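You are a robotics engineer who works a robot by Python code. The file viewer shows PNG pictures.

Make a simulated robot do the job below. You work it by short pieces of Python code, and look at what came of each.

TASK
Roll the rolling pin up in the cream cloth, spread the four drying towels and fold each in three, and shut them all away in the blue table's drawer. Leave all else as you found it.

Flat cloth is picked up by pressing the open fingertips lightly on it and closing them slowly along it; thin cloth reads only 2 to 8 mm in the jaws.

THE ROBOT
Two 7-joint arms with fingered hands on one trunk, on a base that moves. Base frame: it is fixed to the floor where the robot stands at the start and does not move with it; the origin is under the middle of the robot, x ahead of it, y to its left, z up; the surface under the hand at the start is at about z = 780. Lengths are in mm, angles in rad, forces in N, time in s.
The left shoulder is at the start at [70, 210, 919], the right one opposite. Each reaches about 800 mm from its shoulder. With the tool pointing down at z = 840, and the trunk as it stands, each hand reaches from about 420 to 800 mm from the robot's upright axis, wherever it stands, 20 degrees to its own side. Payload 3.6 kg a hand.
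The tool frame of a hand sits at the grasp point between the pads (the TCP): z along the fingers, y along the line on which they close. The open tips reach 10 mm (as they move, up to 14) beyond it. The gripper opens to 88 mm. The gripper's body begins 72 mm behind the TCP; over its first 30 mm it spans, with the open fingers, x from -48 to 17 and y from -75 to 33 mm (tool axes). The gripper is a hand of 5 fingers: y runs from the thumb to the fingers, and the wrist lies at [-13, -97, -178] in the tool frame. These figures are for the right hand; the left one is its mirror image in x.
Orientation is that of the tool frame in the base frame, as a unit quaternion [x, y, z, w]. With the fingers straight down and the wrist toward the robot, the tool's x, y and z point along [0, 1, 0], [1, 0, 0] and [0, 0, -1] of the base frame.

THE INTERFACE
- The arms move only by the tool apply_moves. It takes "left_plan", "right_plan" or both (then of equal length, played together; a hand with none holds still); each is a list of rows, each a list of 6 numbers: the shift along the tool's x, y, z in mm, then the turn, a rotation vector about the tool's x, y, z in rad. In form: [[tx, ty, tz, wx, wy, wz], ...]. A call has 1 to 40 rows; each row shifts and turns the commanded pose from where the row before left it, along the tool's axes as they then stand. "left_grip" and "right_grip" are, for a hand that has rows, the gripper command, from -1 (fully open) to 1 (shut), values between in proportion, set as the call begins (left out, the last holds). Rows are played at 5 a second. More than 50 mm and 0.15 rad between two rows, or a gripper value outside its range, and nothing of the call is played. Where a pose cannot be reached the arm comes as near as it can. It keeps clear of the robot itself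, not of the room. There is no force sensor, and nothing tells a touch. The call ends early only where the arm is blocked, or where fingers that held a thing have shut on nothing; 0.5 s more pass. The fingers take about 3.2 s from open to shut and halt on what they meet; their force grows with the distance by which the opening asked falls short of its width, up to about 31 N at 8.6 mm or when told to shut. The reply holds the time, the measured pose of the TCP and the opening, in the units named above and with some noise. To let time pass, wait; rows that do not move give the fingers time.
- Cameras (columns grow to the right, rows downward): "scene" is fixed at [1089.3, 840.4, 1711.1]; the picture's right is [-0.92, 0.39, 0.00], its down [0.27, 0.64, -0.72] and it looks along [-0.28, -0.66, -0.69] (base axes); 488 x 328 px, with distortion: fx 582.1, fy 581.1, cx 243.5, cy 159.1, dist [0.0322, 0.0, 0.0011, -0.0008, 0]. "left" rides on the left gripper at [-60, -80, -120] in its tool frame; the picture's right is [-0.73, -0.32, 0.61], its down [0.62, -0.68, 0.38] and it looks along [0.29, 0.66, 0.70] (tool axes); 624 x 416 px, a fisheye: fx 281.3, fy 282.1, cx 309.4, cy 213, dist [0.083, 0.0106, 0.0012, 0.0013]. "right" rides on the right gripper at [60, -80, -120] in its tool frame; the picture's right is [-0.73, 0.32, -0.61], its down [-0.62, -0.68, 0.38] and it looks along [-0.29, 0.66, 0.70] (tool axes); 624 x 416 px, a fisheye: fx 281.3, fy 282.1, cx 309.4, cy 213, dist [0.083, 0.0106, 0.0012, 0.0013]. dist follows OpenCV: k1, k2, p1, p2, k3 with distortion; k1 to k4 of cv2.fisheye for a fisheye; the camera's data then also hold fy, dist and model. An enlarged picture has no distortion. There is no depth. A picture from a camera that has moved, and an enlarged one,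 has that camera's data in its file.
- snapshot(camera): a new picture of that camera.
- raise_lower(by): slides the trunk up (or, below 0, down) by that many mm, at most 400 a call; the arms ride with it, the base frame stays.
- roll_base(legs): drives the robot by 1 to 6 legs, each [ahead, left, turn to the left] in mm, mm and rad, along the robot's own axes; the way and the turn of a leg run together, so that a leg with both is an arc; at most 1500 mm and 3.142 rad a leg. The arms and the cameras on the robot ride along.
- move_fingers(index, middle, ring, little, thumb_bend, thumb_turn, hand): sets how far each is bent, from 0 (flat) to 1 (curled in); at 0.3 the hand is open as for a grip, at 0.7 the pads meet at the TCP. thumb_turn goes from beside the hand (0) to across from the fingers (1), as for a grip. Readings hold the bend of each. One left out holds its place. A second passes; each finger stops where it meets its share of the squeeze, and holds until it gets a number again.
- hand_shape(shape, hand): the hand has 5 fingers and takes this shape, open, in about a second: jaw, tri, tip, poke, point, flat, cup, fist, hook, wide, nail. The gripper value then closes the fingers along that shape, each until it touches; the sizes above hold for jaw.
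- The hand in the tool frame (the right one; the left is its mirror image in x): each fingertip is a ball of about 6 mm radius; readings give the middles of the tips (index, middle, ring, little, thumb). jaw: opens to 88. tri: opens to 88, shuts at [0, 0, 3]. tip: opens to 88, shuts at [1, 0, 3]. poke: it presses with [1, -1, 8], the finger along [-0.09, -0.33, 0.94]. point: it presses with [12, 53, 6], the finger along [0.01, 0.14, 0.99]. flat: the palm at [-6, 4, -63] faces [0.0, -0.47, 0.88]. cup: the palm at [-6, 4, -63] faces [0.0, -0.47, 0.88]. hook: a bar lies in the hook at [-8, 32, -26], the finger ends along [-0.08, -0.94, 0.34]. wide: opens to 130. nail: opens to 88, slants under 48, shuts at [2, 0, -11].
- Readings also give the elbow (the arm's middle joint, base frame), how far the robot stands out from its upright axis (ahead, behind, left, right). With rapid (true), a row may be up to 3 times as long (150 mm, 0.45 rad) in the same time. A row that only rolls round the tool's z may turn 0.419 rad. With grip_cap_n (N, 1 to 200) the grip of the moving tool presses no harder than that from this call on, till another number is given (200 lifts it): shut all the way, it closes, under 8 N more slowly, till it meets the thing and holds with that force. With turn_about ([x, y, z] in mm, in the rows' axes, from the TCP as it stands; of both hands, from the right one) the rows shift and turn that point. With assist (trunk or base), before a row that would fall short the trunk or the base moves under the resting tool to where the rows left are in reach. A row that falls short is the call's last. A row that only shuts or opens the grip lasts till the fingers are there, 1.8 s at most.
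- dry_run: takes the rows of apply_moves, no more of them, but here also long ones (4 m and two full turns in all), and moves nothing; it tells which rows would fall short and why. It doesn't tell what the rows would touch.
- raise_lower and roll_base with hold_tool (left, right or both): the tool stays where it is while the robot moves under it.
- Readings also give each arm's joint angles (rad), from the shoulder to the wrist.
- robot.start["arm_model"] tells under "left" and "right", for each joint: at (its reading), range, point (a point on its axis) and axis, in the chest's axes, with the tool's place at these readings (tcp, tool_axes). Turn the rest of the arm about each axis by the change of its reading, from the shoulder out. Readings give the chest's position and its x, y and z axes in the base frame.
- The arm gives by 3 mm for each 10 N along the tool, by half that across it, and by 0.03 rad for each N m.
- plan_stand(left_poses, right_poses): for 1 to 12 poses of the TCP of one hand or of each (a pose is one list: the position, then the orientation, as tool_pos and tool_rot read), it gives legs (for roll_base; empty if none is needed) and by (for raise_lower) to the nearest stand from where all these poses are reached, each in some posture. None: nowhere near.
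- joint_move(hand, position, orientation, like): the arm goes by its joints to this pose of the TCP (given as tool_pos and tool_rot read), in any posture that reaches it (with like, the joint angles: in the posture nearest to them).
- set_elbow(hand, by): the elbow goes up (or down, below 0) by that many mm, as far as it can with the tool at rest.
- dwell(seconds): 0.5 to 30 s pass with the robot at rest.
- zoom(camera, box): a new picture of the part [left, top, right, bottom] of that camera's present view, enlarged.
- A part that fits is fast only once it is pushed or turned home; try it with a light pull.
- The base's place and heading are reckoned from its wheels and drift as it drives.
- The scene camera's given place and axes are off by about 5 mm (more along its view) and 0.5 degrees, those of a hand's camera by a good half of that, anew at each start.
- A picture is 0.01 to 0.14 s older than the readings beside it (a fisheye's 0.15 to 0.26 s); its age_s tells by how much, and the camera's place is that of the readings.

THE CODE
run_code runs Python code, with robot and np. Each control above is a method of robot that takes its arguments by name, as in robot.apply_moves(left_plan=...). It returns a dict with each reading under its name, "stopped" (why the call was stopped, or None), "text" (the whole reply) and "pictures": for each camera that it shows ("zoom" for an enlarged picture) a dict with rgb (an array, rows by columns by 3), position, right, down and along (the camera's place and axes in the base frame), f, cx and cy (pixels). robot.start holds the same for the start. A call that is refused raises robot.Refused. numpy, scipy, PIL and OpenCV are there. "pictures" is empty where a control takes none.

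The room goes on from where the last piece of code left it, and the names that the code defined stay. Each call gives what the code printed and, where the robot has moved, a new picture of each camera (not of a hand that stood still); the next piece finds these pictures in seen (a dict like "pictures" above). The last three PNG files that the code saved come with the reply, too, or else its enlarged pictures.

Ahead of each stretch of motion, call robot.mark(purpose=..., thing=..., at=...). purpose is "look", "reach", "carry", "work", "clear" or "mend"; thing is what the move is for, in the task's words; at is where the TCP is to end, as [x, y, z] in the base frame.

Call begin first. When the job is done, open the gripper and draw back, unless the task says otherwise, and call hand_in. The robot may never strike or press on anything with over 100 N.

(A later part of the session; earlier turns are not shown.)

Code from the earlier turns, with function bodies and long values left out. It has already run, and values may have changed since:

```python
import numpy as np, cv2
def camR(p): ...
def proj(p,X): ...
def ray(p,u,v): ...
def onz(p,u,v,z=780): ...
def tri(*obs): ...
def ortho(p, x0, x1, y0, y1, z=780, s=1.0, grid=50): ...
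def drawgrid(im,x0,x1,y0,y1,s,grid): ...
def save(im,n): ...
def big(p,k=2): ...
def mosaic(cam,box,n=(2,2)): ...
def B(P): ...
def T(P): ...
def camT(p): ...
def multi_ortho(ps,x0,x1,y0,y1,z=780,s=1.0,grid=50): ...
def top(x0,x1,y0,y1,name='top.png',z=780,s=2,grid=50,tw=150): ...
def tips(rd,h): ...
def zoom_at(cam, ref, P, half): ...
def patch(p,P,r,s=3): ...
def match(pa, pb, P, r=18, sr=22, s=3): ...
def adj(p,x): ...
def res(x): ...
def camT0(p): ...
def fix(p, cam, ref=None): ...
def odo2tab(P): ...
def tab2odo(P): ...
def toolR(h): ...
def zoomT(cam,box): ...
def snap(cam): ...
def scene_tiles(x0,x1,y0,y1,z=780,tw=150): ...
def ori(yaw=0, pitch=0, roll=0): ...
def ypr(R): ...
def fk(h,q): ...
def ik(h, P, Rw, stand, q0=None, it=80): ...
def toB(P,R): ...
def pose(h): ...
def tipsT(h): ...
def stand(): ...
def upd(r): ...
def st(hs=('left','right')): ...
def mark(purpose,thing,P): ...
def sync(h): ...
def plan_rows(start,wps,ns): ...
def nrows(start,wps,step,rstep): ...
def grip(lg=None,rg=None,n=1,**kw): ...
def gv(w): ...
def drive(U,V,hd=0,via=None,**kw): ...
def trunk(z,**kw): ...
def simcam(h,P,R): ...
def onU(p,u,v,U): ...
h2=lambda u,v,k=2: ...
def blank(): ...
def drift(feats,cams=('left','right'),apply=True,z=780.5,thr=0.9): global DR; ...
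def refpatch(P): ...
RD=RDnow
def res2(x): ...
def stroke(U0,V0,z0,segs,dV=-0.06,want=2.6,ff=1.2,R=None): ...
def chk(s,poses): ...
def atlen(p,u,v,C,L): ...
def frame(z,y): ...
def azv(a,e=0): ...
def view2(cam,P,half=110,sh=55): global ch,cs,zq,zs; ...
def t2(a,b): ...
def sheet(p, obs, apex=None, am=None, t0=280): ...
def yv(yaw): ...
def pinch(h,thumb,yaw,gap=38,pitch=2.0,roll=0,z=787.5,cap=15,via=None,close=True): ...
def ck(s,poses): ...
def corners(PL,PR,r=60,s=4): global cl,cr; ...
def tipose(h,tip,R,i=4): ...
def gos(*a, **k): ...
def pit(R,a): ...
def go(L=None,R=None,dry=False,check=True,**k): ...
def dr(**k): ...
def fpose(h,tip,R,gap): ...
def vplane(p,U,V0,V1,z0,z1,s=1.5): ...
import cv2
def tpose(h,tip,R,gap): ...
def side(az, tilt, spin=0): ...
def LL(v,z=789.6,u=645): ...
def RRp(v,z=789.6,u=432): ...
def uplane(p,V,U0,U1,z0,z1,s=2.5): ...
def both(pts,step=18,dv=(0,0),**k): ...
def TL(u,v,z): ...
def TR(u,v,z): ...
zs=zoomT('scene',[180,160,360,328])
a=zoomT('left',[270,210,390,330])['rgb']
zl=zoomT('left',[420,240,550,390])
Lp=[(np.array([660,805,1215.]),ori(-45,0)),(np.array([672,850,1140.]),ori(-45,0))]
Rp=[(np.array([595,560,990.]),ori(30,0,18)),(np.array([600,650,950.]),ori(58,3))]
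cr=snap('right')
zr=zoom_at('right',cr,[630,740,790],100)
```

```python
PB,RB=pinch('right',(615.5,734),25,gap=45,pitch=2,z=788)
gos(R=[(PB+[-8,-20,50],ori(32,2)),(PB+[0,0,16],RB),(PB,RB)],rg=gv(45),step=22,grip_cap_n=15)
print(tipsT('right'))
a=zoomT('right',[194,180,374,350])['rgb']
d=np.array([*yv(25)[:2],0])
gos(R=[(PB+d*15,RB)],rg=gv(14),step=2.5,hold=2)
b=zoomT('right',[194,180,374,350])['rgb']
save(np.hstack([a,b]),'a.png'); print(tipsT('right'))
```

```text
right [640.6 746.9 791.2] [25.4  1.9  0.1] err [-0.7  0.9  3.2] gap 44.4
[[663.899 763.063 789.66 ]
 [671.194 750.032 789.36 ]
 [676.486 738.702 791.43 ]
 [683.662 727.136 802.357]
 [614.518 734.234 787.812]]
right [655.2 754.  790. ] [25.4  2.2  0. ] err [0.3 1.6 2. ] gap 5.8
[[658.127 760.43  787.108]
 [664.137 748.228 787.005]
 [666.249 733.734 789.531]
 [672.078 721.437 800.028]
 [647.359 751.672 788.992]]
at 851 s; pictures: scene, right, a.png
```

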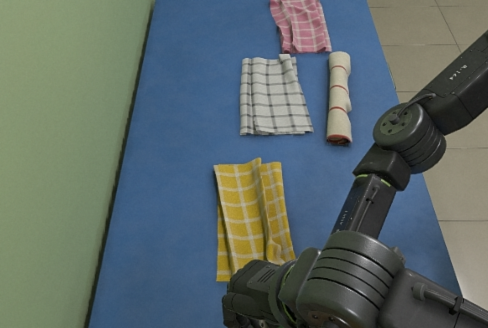

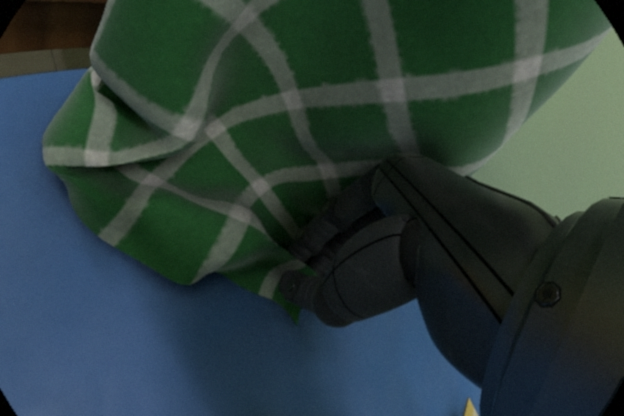

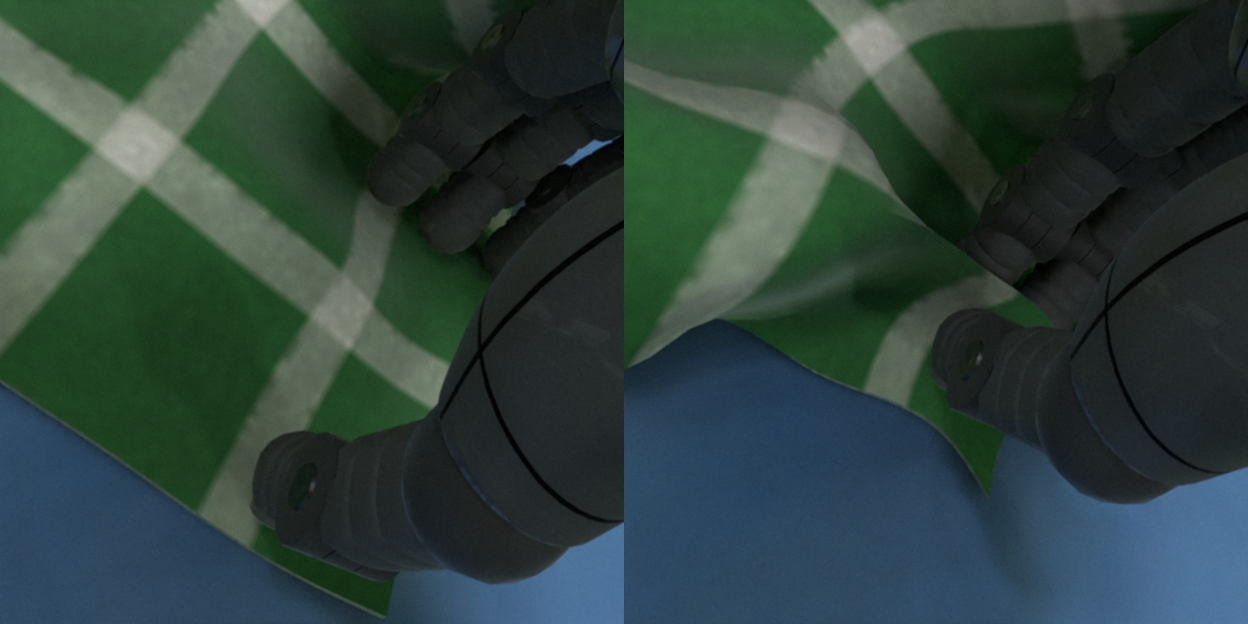

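```python
grip(rg=1,n=3,grip_cap_n=14)
mark('work','green towel: spread',[480,400,1070])
P=PB+d*15
go(R=[(P+[-4,-4,18],RB),(P+[-25,-45,65],ori(32,0))],step=14)
b=zoomT('right',[194,180,374,350])['rgb']; save(b,'a.png')
if RD['right_finger_gap']<6:
    Lp=[(np.array([620,850,1070.]),ori(-45,0)),(np.array([560,850,985.]),ori(-45,0))]
    Rp=[(np.array([585,560,930.]),ori(42,0)),(np.array([560,410,985.]),ori(48,0))]
    print(dr(L=Lp,R=Rp)[:200])
```

```text
gaps 0.7 0.0
right [630.  707.2 852.4] [32.1 -0.1  0.1] err [ 0.1 -0.2 -0.6] gap 0.0
every row is in reach
at 856 s; pictures: scene, right, a.png
```

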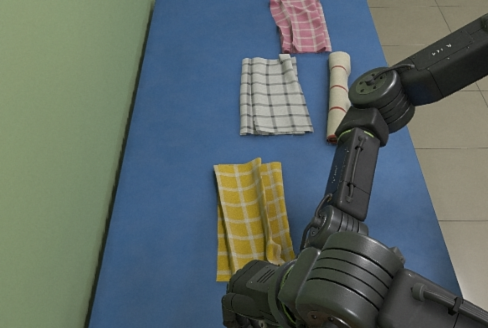

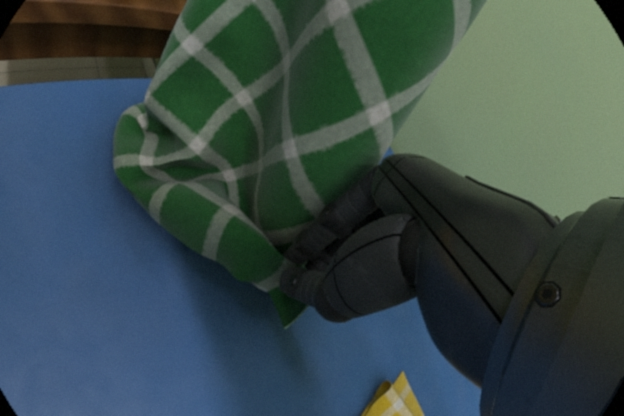

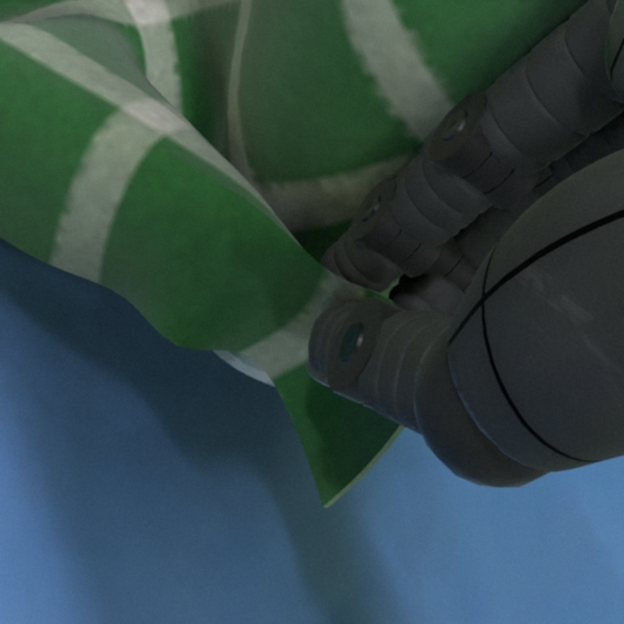

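```python
trunk(1320)
drive(30,590,0)
Lp=[(np.array([530,865,1160.]),ori(-45,0)),(np.array([450,850,1075.]),ori(-45,0))]
Rp=[(np.array([490,570,1030.]),ori(42,0)),(np.array([450,405,1075.]),ori(48,0))]
go(L=Lp,R=Rp,step=22,hold=4)
cl=snap('left'); cr=snap('right')
zs=zoomT('scene',[250,120,488,328]); save(cv2.resize(zs['rgb'],None,fx=2,fy=2,interpolation=cv2.INTER_CUBIC),'a.png')
st()
```

```text
left [ 593.9  874.6 1228.9] [-45.2   0.1  -0.2] gap 0.7 q [ 1.7   1.11 -1.46  1.59  1.83 -1.17 -0.31]
right [551.9 730.8 941.5] [31.9 -0.1  0.2] gap 0.0 q [ 1.02  0.03 -1.49  1.32  0.54 -1.03  0.88]
stand [  35.6  589.6    0.1 1319.4] t 860.7
left [ 449.1  849.8 1075.2] [-45.1  -0.2   0. ] err [-0.9 -0.2  0.2] gap 0.7
right [ 450.   404.5 1074.7] [48. -0.  0.] err [-0.  -0.5 -0.3] gap 0.0
left [ 449.1  849.8 1075.2] [-45.1  -0.2   0. ] gap 0.7 q [ 1.38  1.48 -1.6   2.22  1.44 -0.76 -0.04]
right [ 450.   404.5 1074.7] [48. -0.  0.] gap 0.0 q [ 1.15  1.27 -1.35  2.29  1.22 -0.87  0.22]
stand [  35.5  589.5    0.1 1319.4] t 865.9
at 866 s; pictures: scene, right, left, a.png
```

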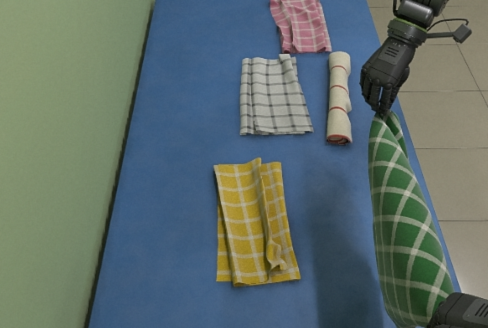

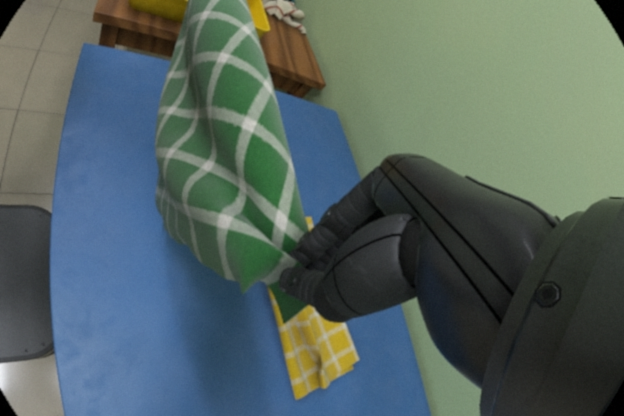

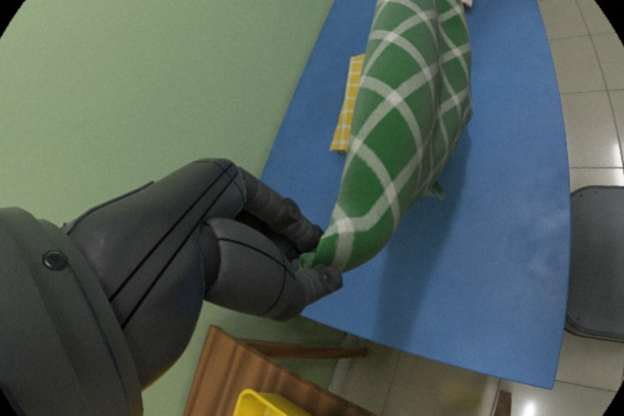

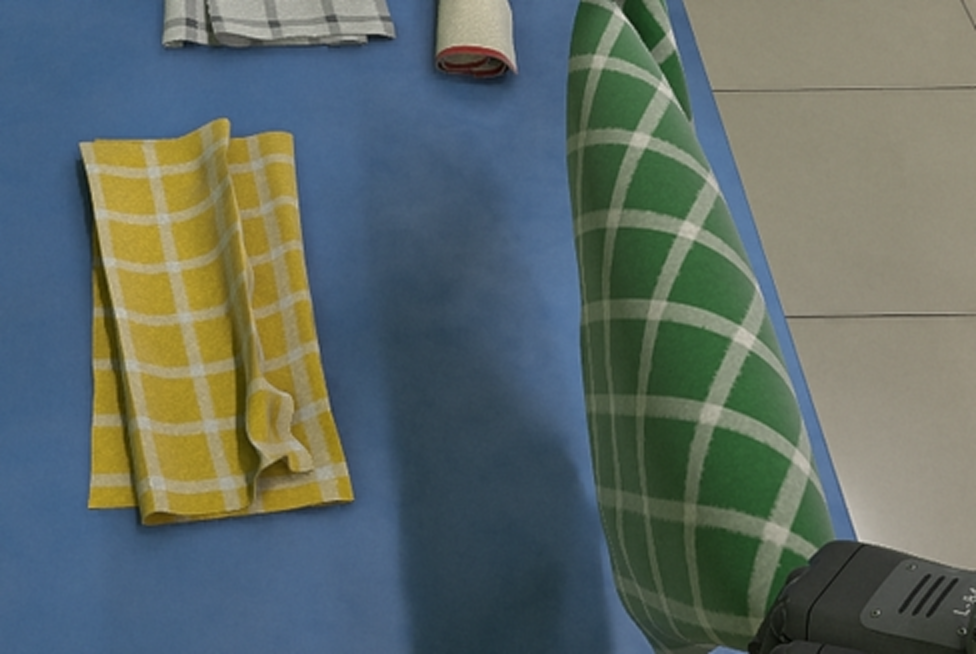

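```python
zl=zoomT('left',[350,40,530,230]); zr=zoomT('right',[110,90,330,330])
save(np.hstack([zl['rgb'],zr['rgb']]),'a.png')
for z in (800,820,840): print(z,onz(cl,472,118,z).round(),onz(cl,445,197,z).round(),onz(cr,157,205,z).round())
```

```text
800 [437. 531. 800.] [471. 678. 800.] [437. 564. 800.]
820 [433. 548. 820.] [465. 687. 820.] [433. 555. 820.]
840 [429. 565. 840.] [459. 696. 840.] [429. 546. 840.]
at 869 s; pictures: a.png
```

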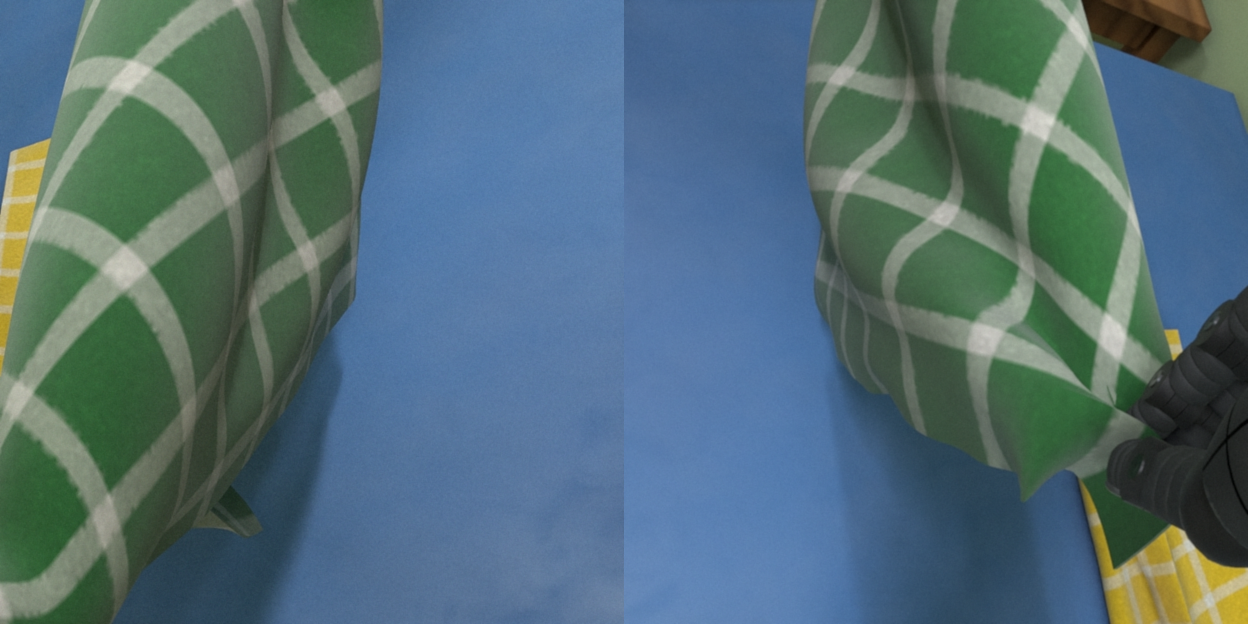

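```python
Lp=[(np.array([478,850,1038.]),ori(-45,0)),(np.array([575,845,925.]),ori(-45,0)),(np.array([640,820,835.]),ori(-45,0))]
Rp=[(np.array([478,405,1038.]),ori(48,0)),(np.array([555,408,945.]),ori(48,0)),(np.array([572,420,915.]),ori(48,0))]
go(L=Lp,R=Rp,step=20)
cl=snap('left'); cr=snap('right')
save(np.hstack([ortho(cl,350,750,420,900,783,1.5,50),ortho(cr,350,750,420,900,783,1.5,50)]),'a.png')
```

```text
left [638.9 819.1 835.7] [-45.2   0.1   0.1] err [-1.1 -0.9  0.7] gap 0.7
right [571.7 419.8 914.9] [47.9 -0.   0. ] err [-0.3 -0.2 -0.1] gap 0.0
at 875 s; pictures: scene, right, left, a.png
```

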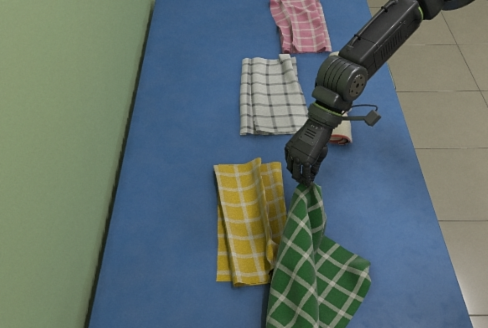

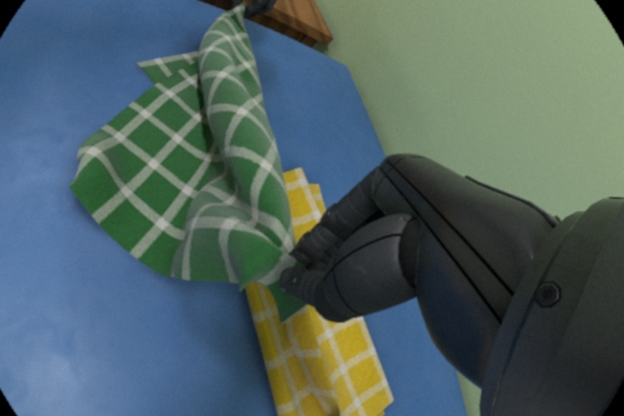

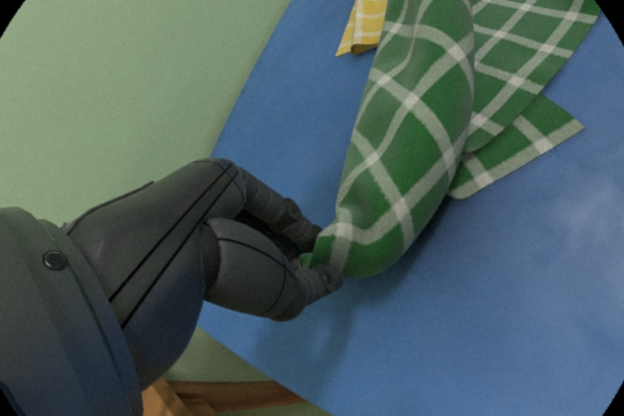

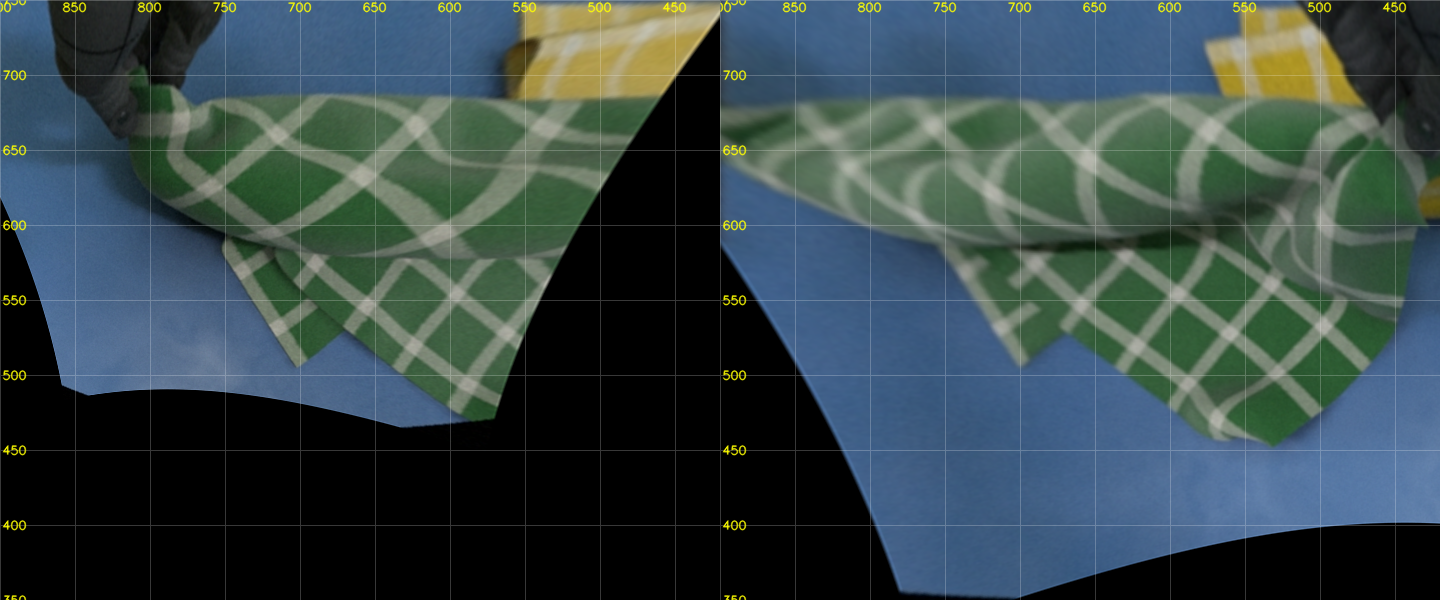

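```python
mark('clear','green towel: first corner',[640,830,880])
go(L=[(np.array([648,815,812.]),ori(-45,0))],step=15)
grip(lg=gv(50),n=1)
go(L=[(np.array([648,825,860.]),ori(-45,0))],step=25)
a=zoomT('left',[250,180,450,380])['rgb']; save(a,'a.png')
```

```text
left [647.1 814.6 812.7] [-45.2   0.1  -0. ] err [-0.9 -0.4  0.7] gap 0.7
gaps 50.4 0.0
left [647.  824.2 860.2] [-45.1   0.1   0.1] err [-1.  -0.8  0.2] gap 50.4
at 879 s; pictures: scene, left, a.png
```

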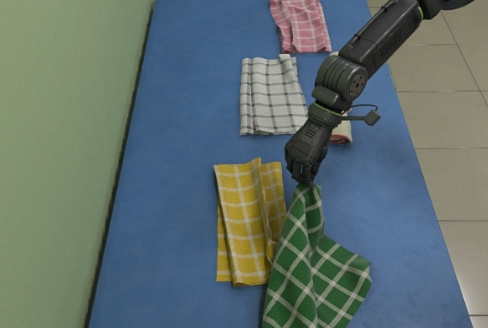

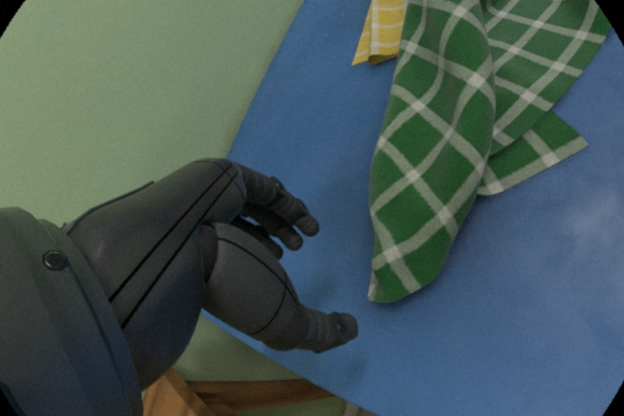

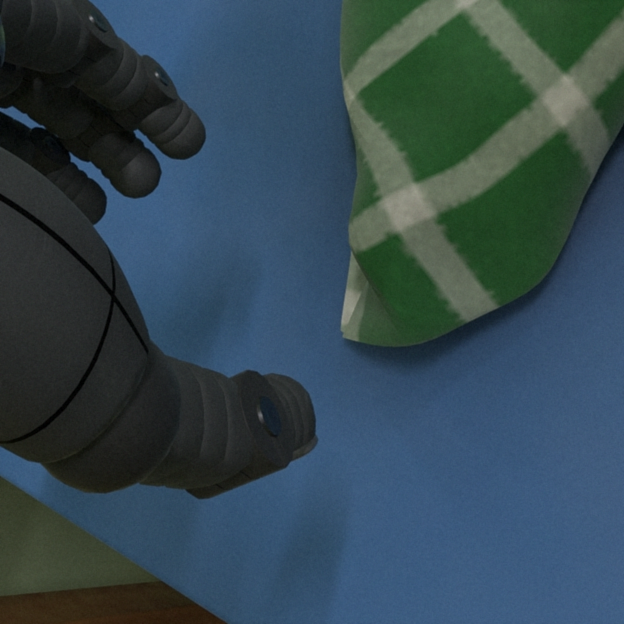

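```python
mark('reach','green towel: second corner',[470,553,788])
go(L=[(np.array([560,720,885.]),ori(-30,1)),(np.array([470,575,865.]),ori(-12,2)),(np.array([462,556,838.]),ori(-10,2))],lg=gv(44),step=38)
cl=snap('left'); cr=snap('right')
zl=zoomT('left',[270,190,470,390]); zr=zoom_at('right',cr,[462,550,785],45)
save(np.hstack([zl['rgb'],zr['rgb']]),'a.png')
save(np.hstack([ortho(zl,410,540,490,610,783,5,10),ortho(zr,410,540,490,610,783,5,10)]),'b.png')
```

```text
left [460.6 555.9 838.6] [-10.    1.9  -0. ] err [-1.4 -0.1  0.6] gap 43.7
at 882 s; pictures: scene, left, a.png, b.png
```

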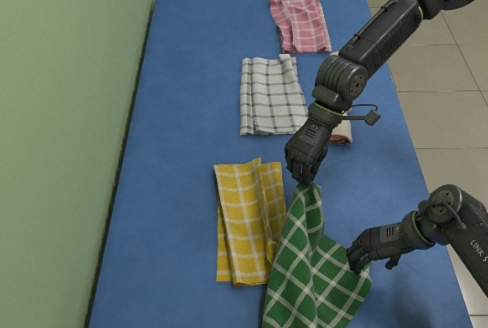

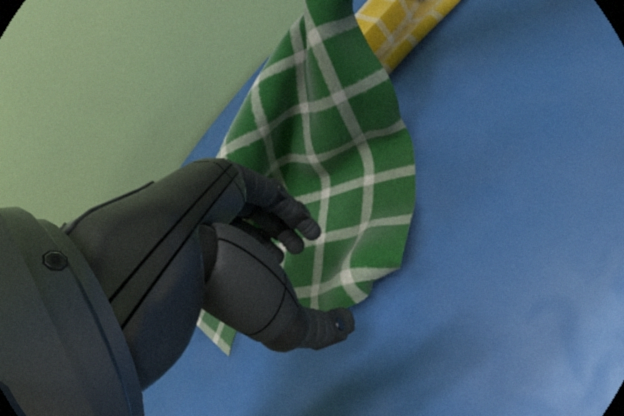

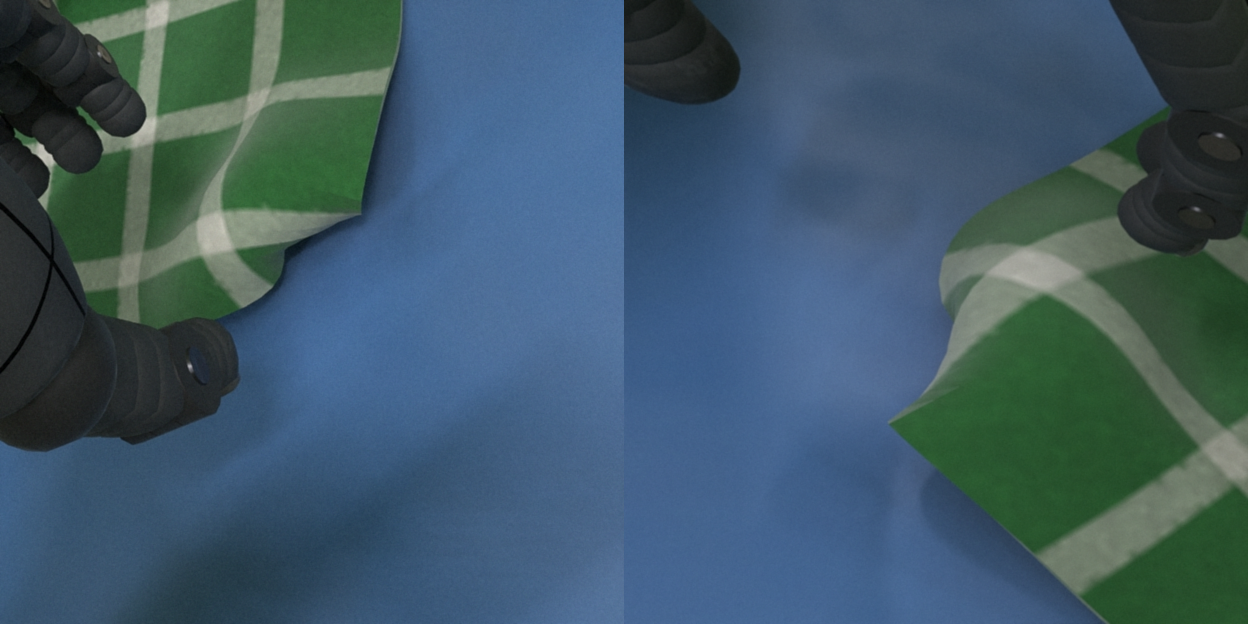

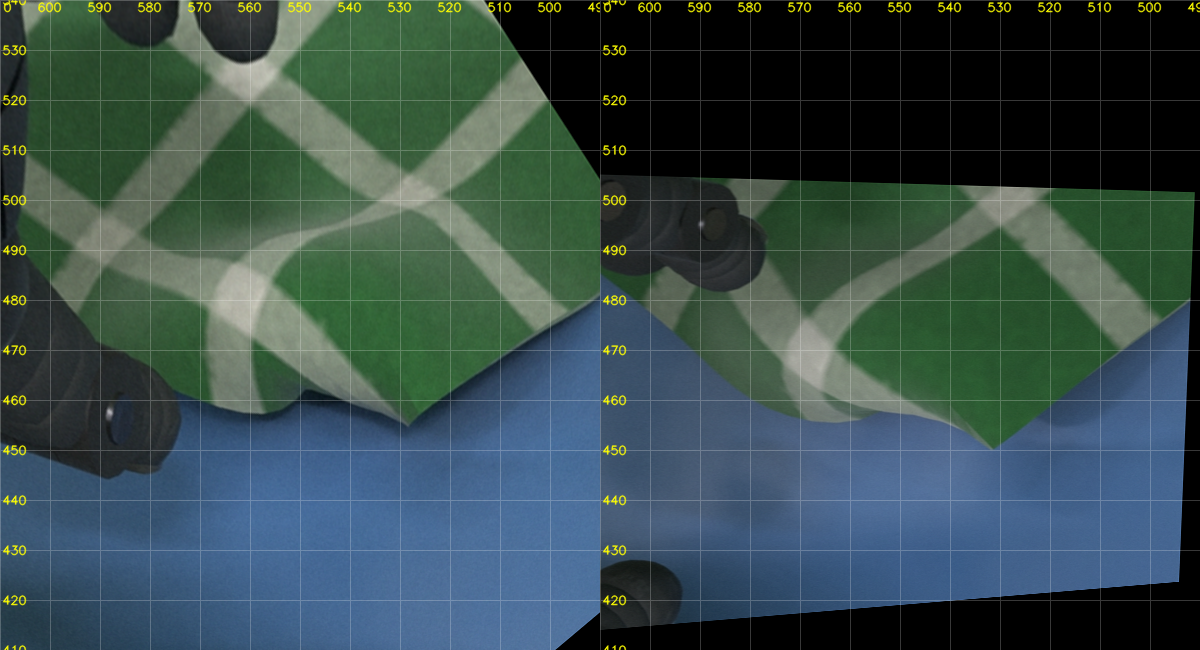

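```python
PA,RA=pinch('left',(449,552),-8,gap=42,pitch=1,z=788)
gos(L=[(PA+[0,0,16],RA),(PA,RA)],lg=gv(42),step=18,grip_cap_n=15)
d=np.array([*yv(-8)[:2],0])
gos(L=[(PA+d*4,RA)],lg=gv(13),step=0.7,hold=2)
b=zoomT('left',[250,180,430,350])['rgb']
save(b,'a.png'); print(tipsT('left'))
```

```text
left [475.2 547.3 790. ] [-8.1  0.9  0. ] err [-0.5 -0.9  2. ] gap 42.6
left [478.4 547.1 789.6] [-8.   0.9  0. ] err [-1.3 -0.5  1.6] gap 7.8
[[484.333 541.054 786.308]
 [487.101 554.298 786.624]
 [485.957 568.798 789.876]
 [488.984 582.206 800.498]
 [468.612 547.912 787.642]]
at 886 s; pictures: scene, left, a.png
```

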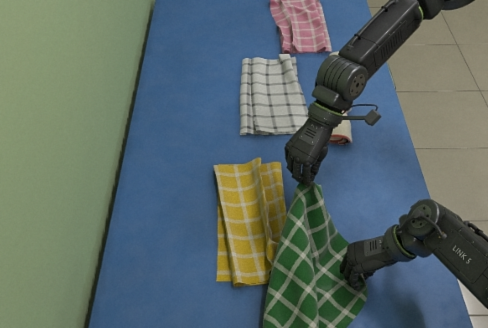

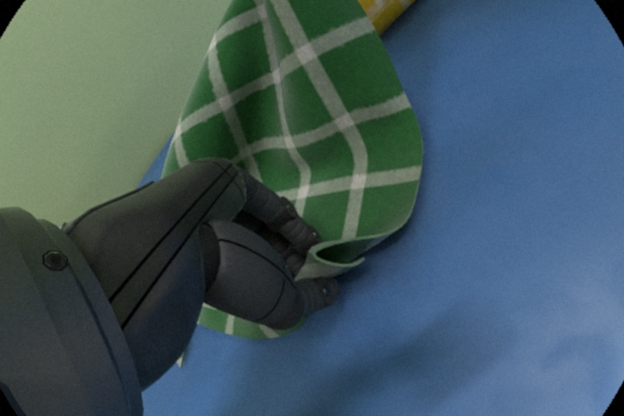

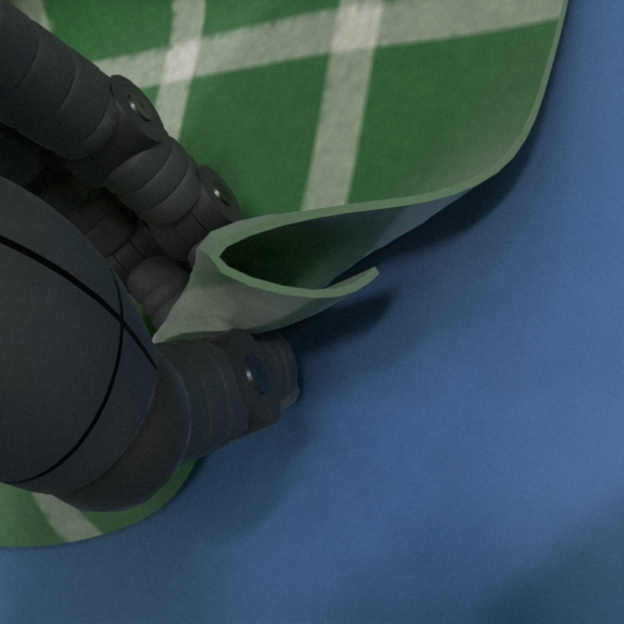

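```python
grip(lg=1,n=3,grip_cap_n=14)
mark('work','green towel: spread',[600,840,1240])
P=PA+d*4
go(L=[(P+[0,4,20],RA),(np.array([485,600,860.]),ori(-20,0))],R=[(np.array([560,430,920.]),ori(44,0)),(np.array([535,445,930.]),ori(38,0))],step=15)
b=zoomT('left',[250,180,430,350])['rgb']; save(b,'a.png')
Lp=[(np.array([500,720,990.]),ori(-35,0)),(np.array([540,815,1120.]),ori(-42,0)),(np.array([600,838,1240.]),ori(-42,0))]
Rp=[(np.array([510,510,1010.]),ori(28,0)),(np.array([540,595,1120.]),ori(20,0)),(np.array([600,612,1240.]),ori(18,0))]
print(dr(L=Lp,R=Rp)[:200])
```

```text
gaps 5.1 0.0
left [484.3 599.5 860.5] [-19.8   0.3  -0.1] err [-0.7 -0.5  0.5] gap 3.7
right [534.6 444.1 930.6] [38.   0.1  0.2] err [-0.4 -0.9  0.6] gap 0.0
every row is in reach
at 890 s; pictures: scene, right, left, a.png
```

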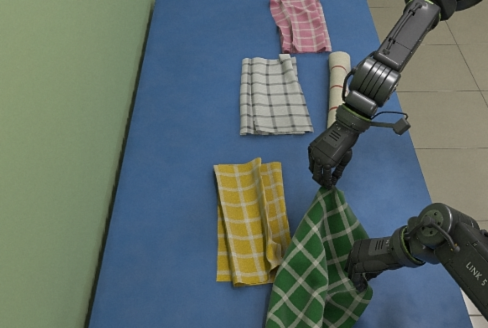

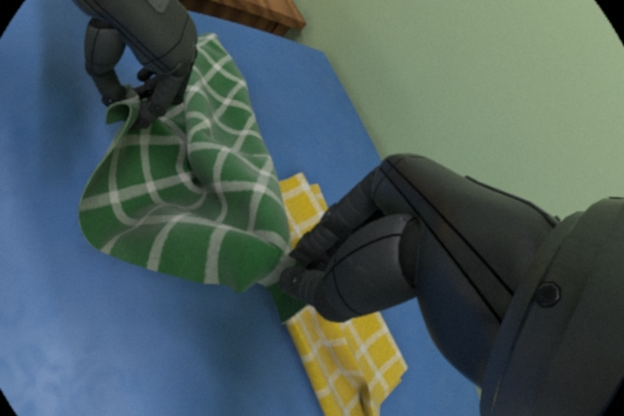

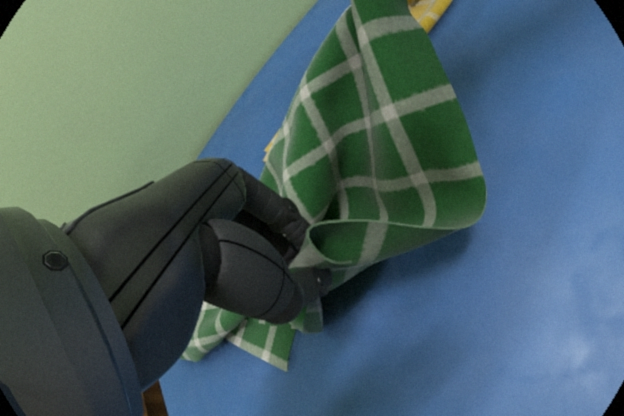

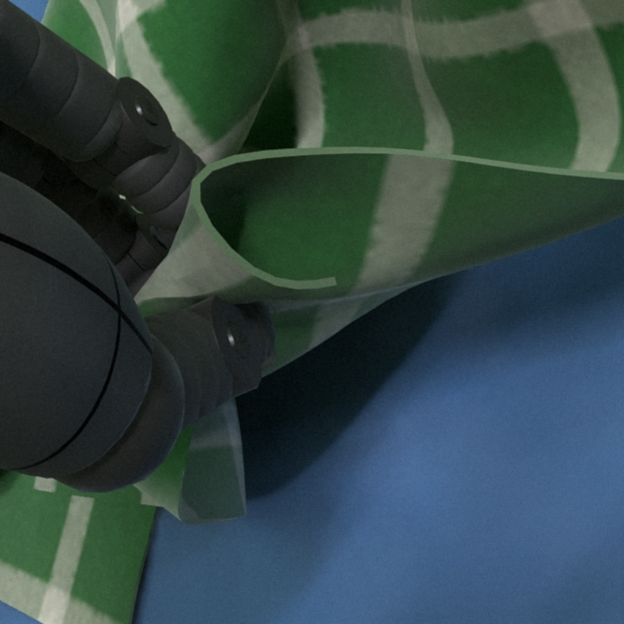

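```python
go(L=Lp,R=Rp,step=22,hold=4)
cl=snap('left'); cr=snap('right')
save(np.hstack([vplane(cl,600,520,940,780,1280),vplane(cr,600,520,940,780,1280)]),'c.png')
st()
```

```text
left [ 598.6  838.1 1239.2] [-42.2   0.1  -0.1] err [-1.4  0.1 -0.8] gap 3.5
right [ 599.4  611.5 1240. ] [18. -0.  0.] err [-0.6 -0.5 -0. ] gap 0.0
left [ 598.6  838.1 1239.2] [-42.2   0.1  -0.1] gap 3.5 q [ 1.66  1.04 -1.38  1.63  1.71 -1.19 -0.13]
right [ 599.4  611.5 1240. ] [18. -0.  0.] gap 0.0 q [ 1.86  0.35 -1.63  1.61  1.3  -1.23  1.03]
stand [  35.5  589.5    0.1 1319.3] t 896.0
at 896 s; pictures: scene, right, left, c.png
```

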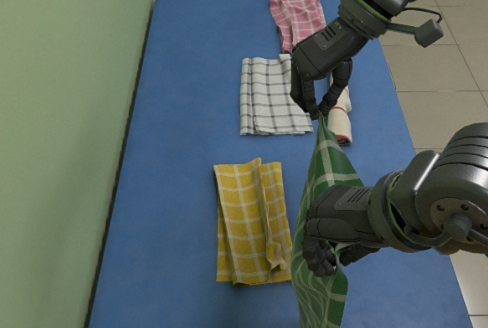

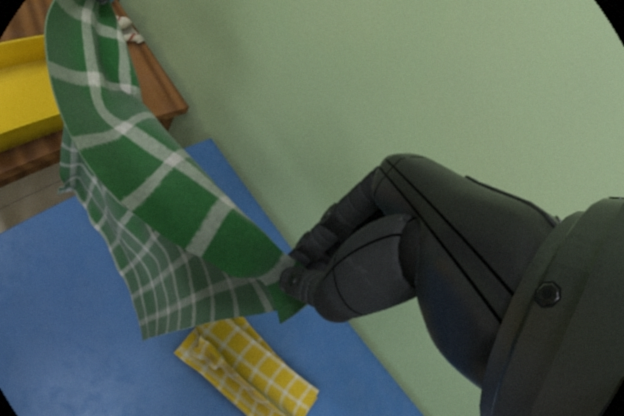

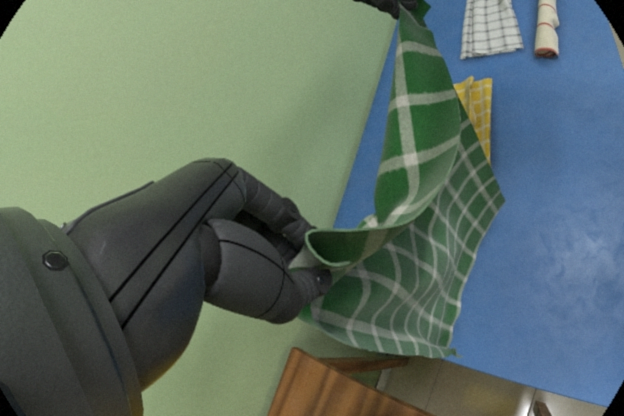

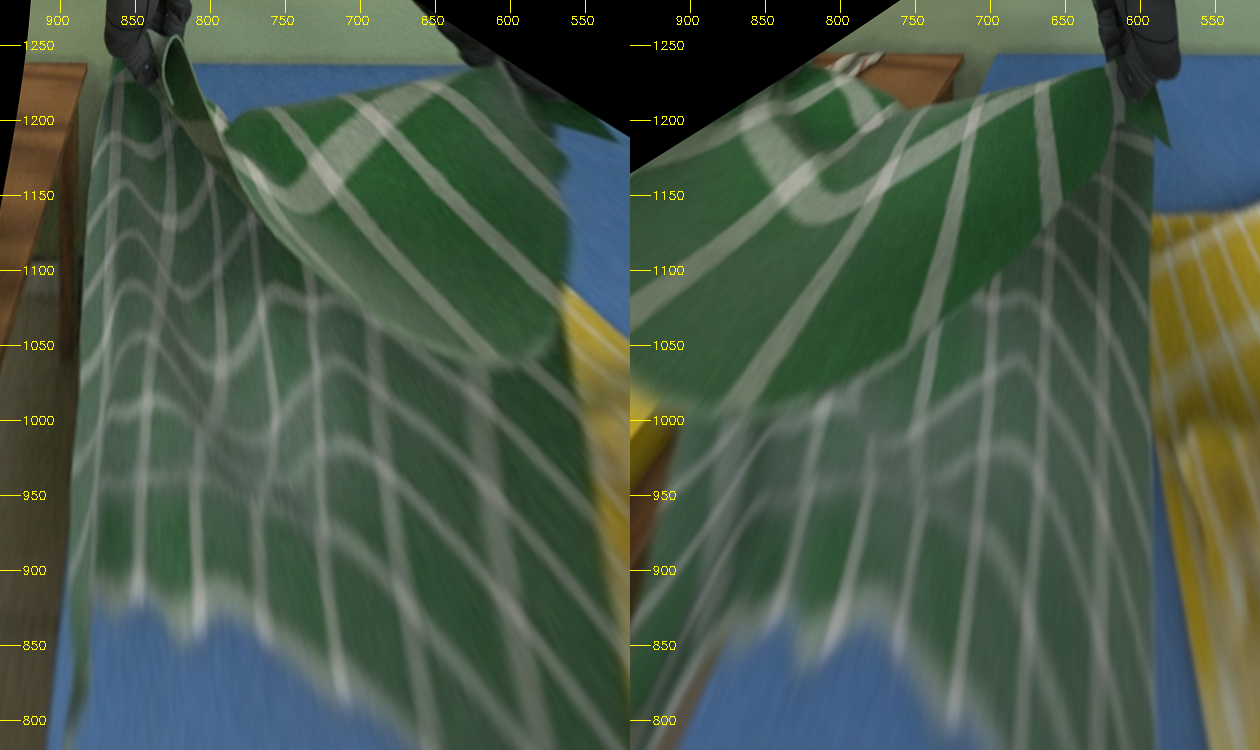

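```python
go(L=[(np.array([610,885,1243.]),ori(-40,0))],R=[(np.array([610,634,1243.]),ori(20,0))],step=14)
drive(195,570,0)
st()
Lp=[(np.array([845,866,1245.]),ori(-36,0))]; Rp=[(np.array([845,614,1245.]),ori(20,0))]
print(dr(L=Lp,R=Rp)[:200])
go(L=Lp,R=Rp,step=14,hold=8)
cl=snap('left'); cr=snap('right')
a=zoomT('left',[280,120,560,400])['rgb']; b=zoomT('right',[20,80,320,380])['rgb']
save(np.hstack([a,b]),'a.png')
save(np.hstack([ortho(cl,640,970,480,920,783,1.4,50),ortho(cr,640,970,480,920,783,1.4,50),ortho(snap('scene'),640,970,480,700,783,1.4,50)]),'b.png')
```

```text
left [ 609.3  885.2 1242.6] [-40.2  -0.1  -0.1] err [-0.7  0.2 -0.4] gap 3.5
right [ 609.3  634.1 1243. ] [20.1 -0.1 -0.2] err [-0.7  0.1 -0. ] gap 0.0
left [ 764.7  861.4 1243.3] [-40.5  -0.    0. ] gap 3.5 q [ 1.65  1.07 -1.35  1.52  1.74 -1.23 -0.24]
right [ 763.7  610.2 1243.9] [19.7  0.  -0.2] gap 0.0 q [ 1.85  0.28 -1.62  1.51  1.31 -1.22  0.96]
stand [ 193.7  566.9   -0.6 1319.3] t 901.1
left [ 764.7  861.4 1243.3] [-40.5  -0.    0. ] gap 3.5 q [ 1.65  1.07 -1.35  1.52  1.74 -1.23 -0.24]
right [ 763.7  610.2 1243.9] [19.7  0.  -0.2] gap 0.0 q [ 1.85  0.28 -1.62  1.51  1.31 -1.22  0.96]
stand [ 193.7  566.9   -0.6 1319.3] t 901.1
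every row is in reach
left [ 846.7  866.  1244.4] [-35.9   0.1  -0. ] err [ 1.7 -0.  -0.6] gap 3.5
right [ 847.   613.9 1244.2] [19.6 -0.1 -0.2] err [ 2.  -0.1 -0.8] gap 0.0
at 905 s; pictures: scene, right, left, a.png, b.png
```

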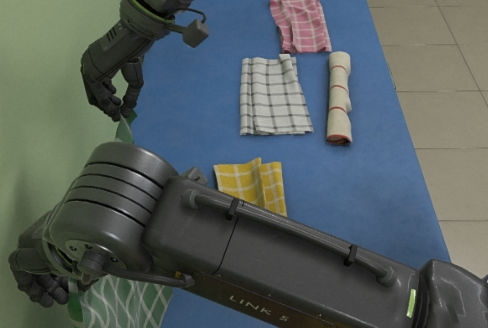

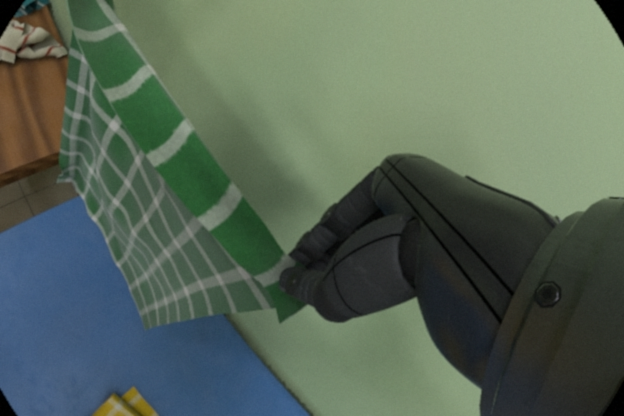

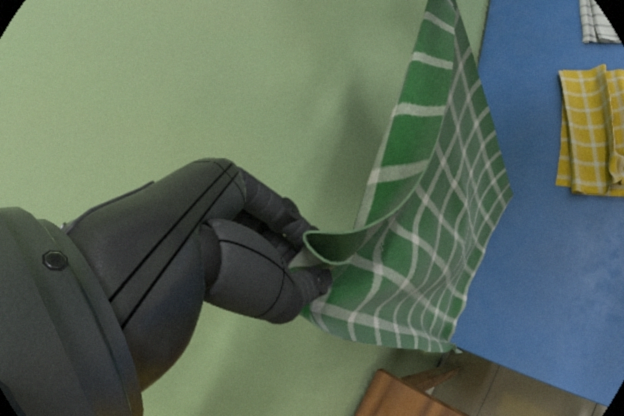

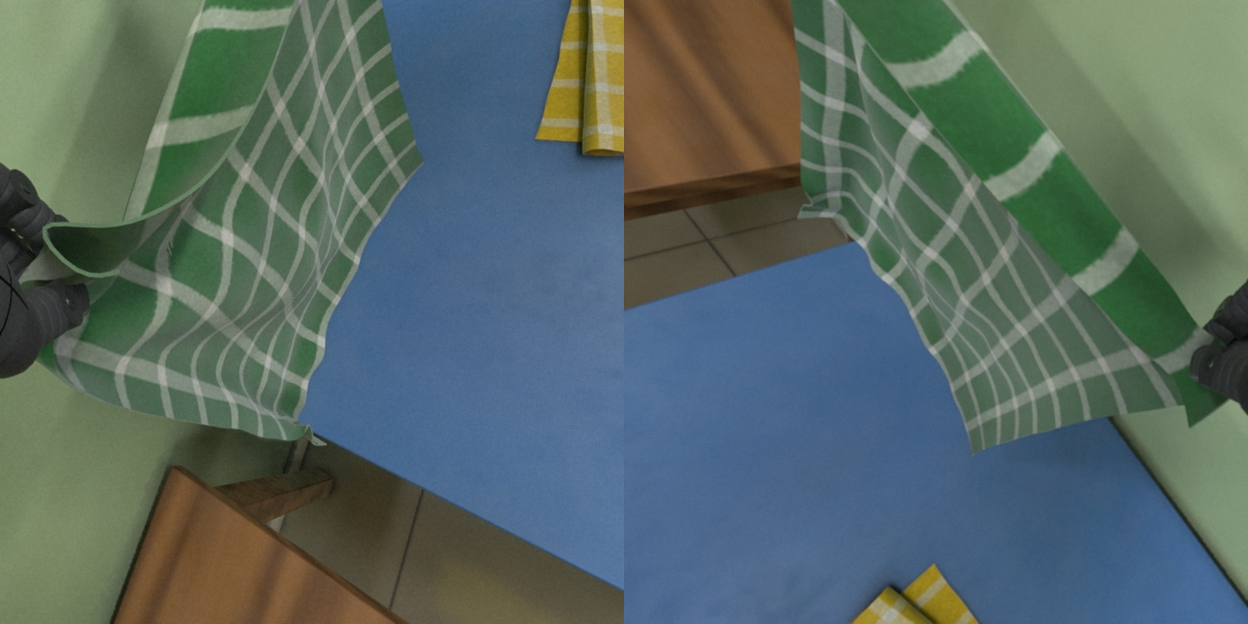

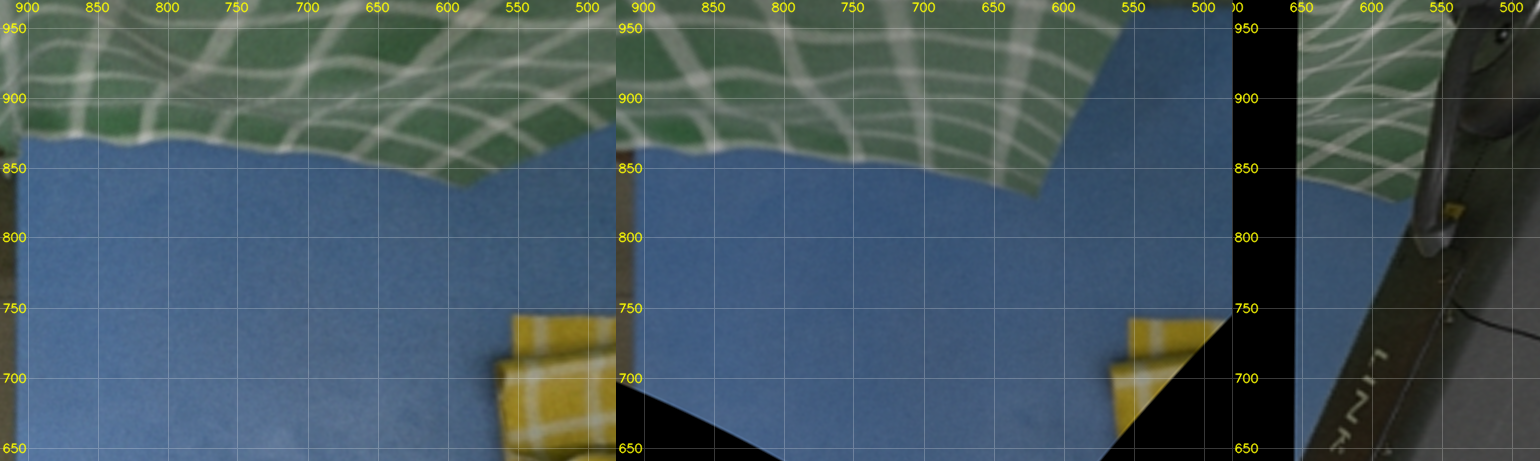

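```python
zl=zoomT('left',[280,120,560,400]); zr=zoomT('right',[20,80,320,380])
save(np.hstack([zl['rgb'],zr['rgb']]),'a.png')
print(tri((cl,513,198),(cr,146,328)), tri((cl,455,349),(cr,58,180)))
```

```text
(array([816.6, 622.2, 837.8]), [1.7, 1.7]) (array([822.3, 905.2, 876.8]), [4.5, 4.5])
at 905 s; pictures: a.png
```

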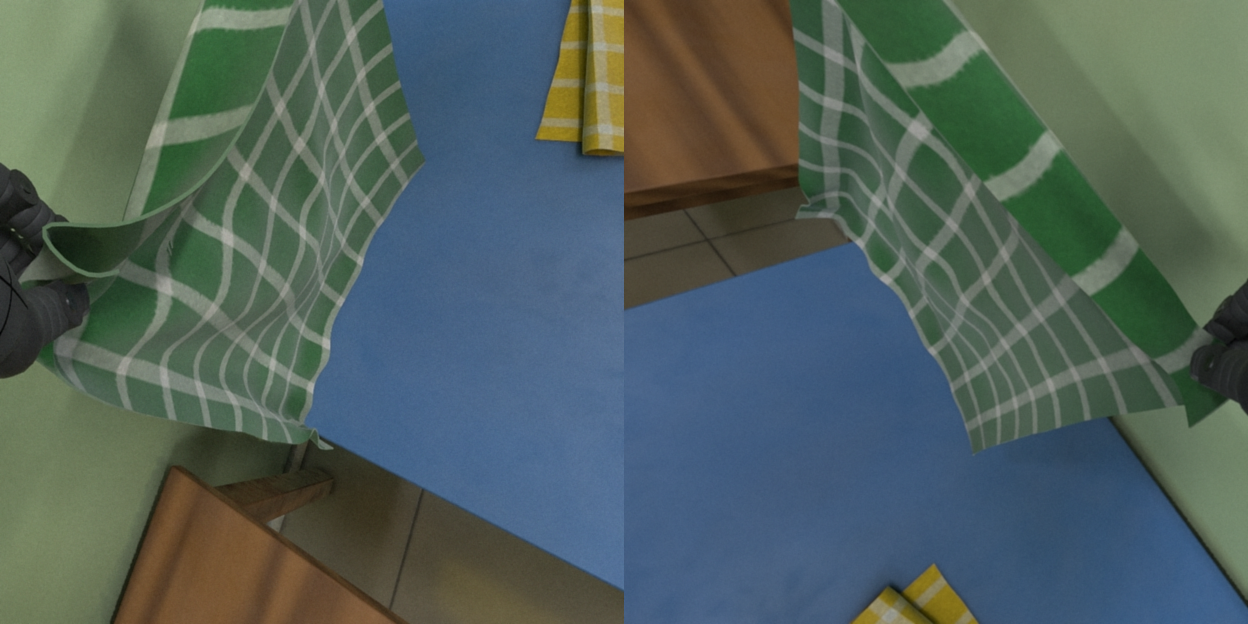

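```python
mark('work','green towel: spread',[350,846,803])
Lp=[(np.array([860,848,1205.]),ori(-36,0)),(np.array([835,846,1168.]),ori(-36,0)),(np.array([670,846,1005.]),ori(-38,0)),(np.array([525,846,868.]),ori(-38,0))]
Rp=[(np.array([860,596,1215.]),ori(20,0)),(np.array([835,594,1178.]),ori(20,0)),(np.array([670,594,1015.]),ori(22,0)),(np.array([522,594,875.]),ori(22,0))]
print(dr(L=Lp,R=Rp)[:200])
go(L=Lp,R=Rp,step=24)
drive(40,570,0)
st()
cl=snap('left'); cr=snap('right')
save(np.hstack([ortho(cl,280,860,500,940,783,1.2,50),ortho(cr,280,860,500,940,783,1.2,50),ortho(snap('scene'),280,860,500,700,783,1.2,50)]),'b.png')
```

```text
every row is in reach
left [525.7 846.  868.3] [-37.8   0.1   0.2] err [0.7 0.  0.3] gap 3.5
right [523.2 594.7 873.9] [22.  -0.1  0.1] err [ 1.2  0.7 -1.1] gap 0.0
left [374.4 852.2 868.2] [-37.1  -0.1  -0.1] gap 3.5 q [ 0.59  1.38 -1.54  2.05  0.26 -0.31  0.8 ]
right [374.7 601.2 873.9] [22.7 -0.1  0.1] gap 0.0 q [ 1.09  0.31 -2.09  2.    0.15 -1.3   1.77]
stand [  39.   568.7    0.5 1318.6] t 912.5
left [374.4 852.2 868.2] [-37.1  -0.1  -0.1] gap 3.5 q [ 0.59  1.38 -1.54  2.05  0.26 -0.31  0.8 ]
right [374.7 601.2 873.9] [22.7 -0.1  0.1] gap 0.0 q [ 1.09  0.31 -2.09  2.    0.15 -1.3   1.77]
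stand [  39.   568.7    0.5 1318.6] t 912.5
at 913 s; pictures: scene, right, left, b.png
```

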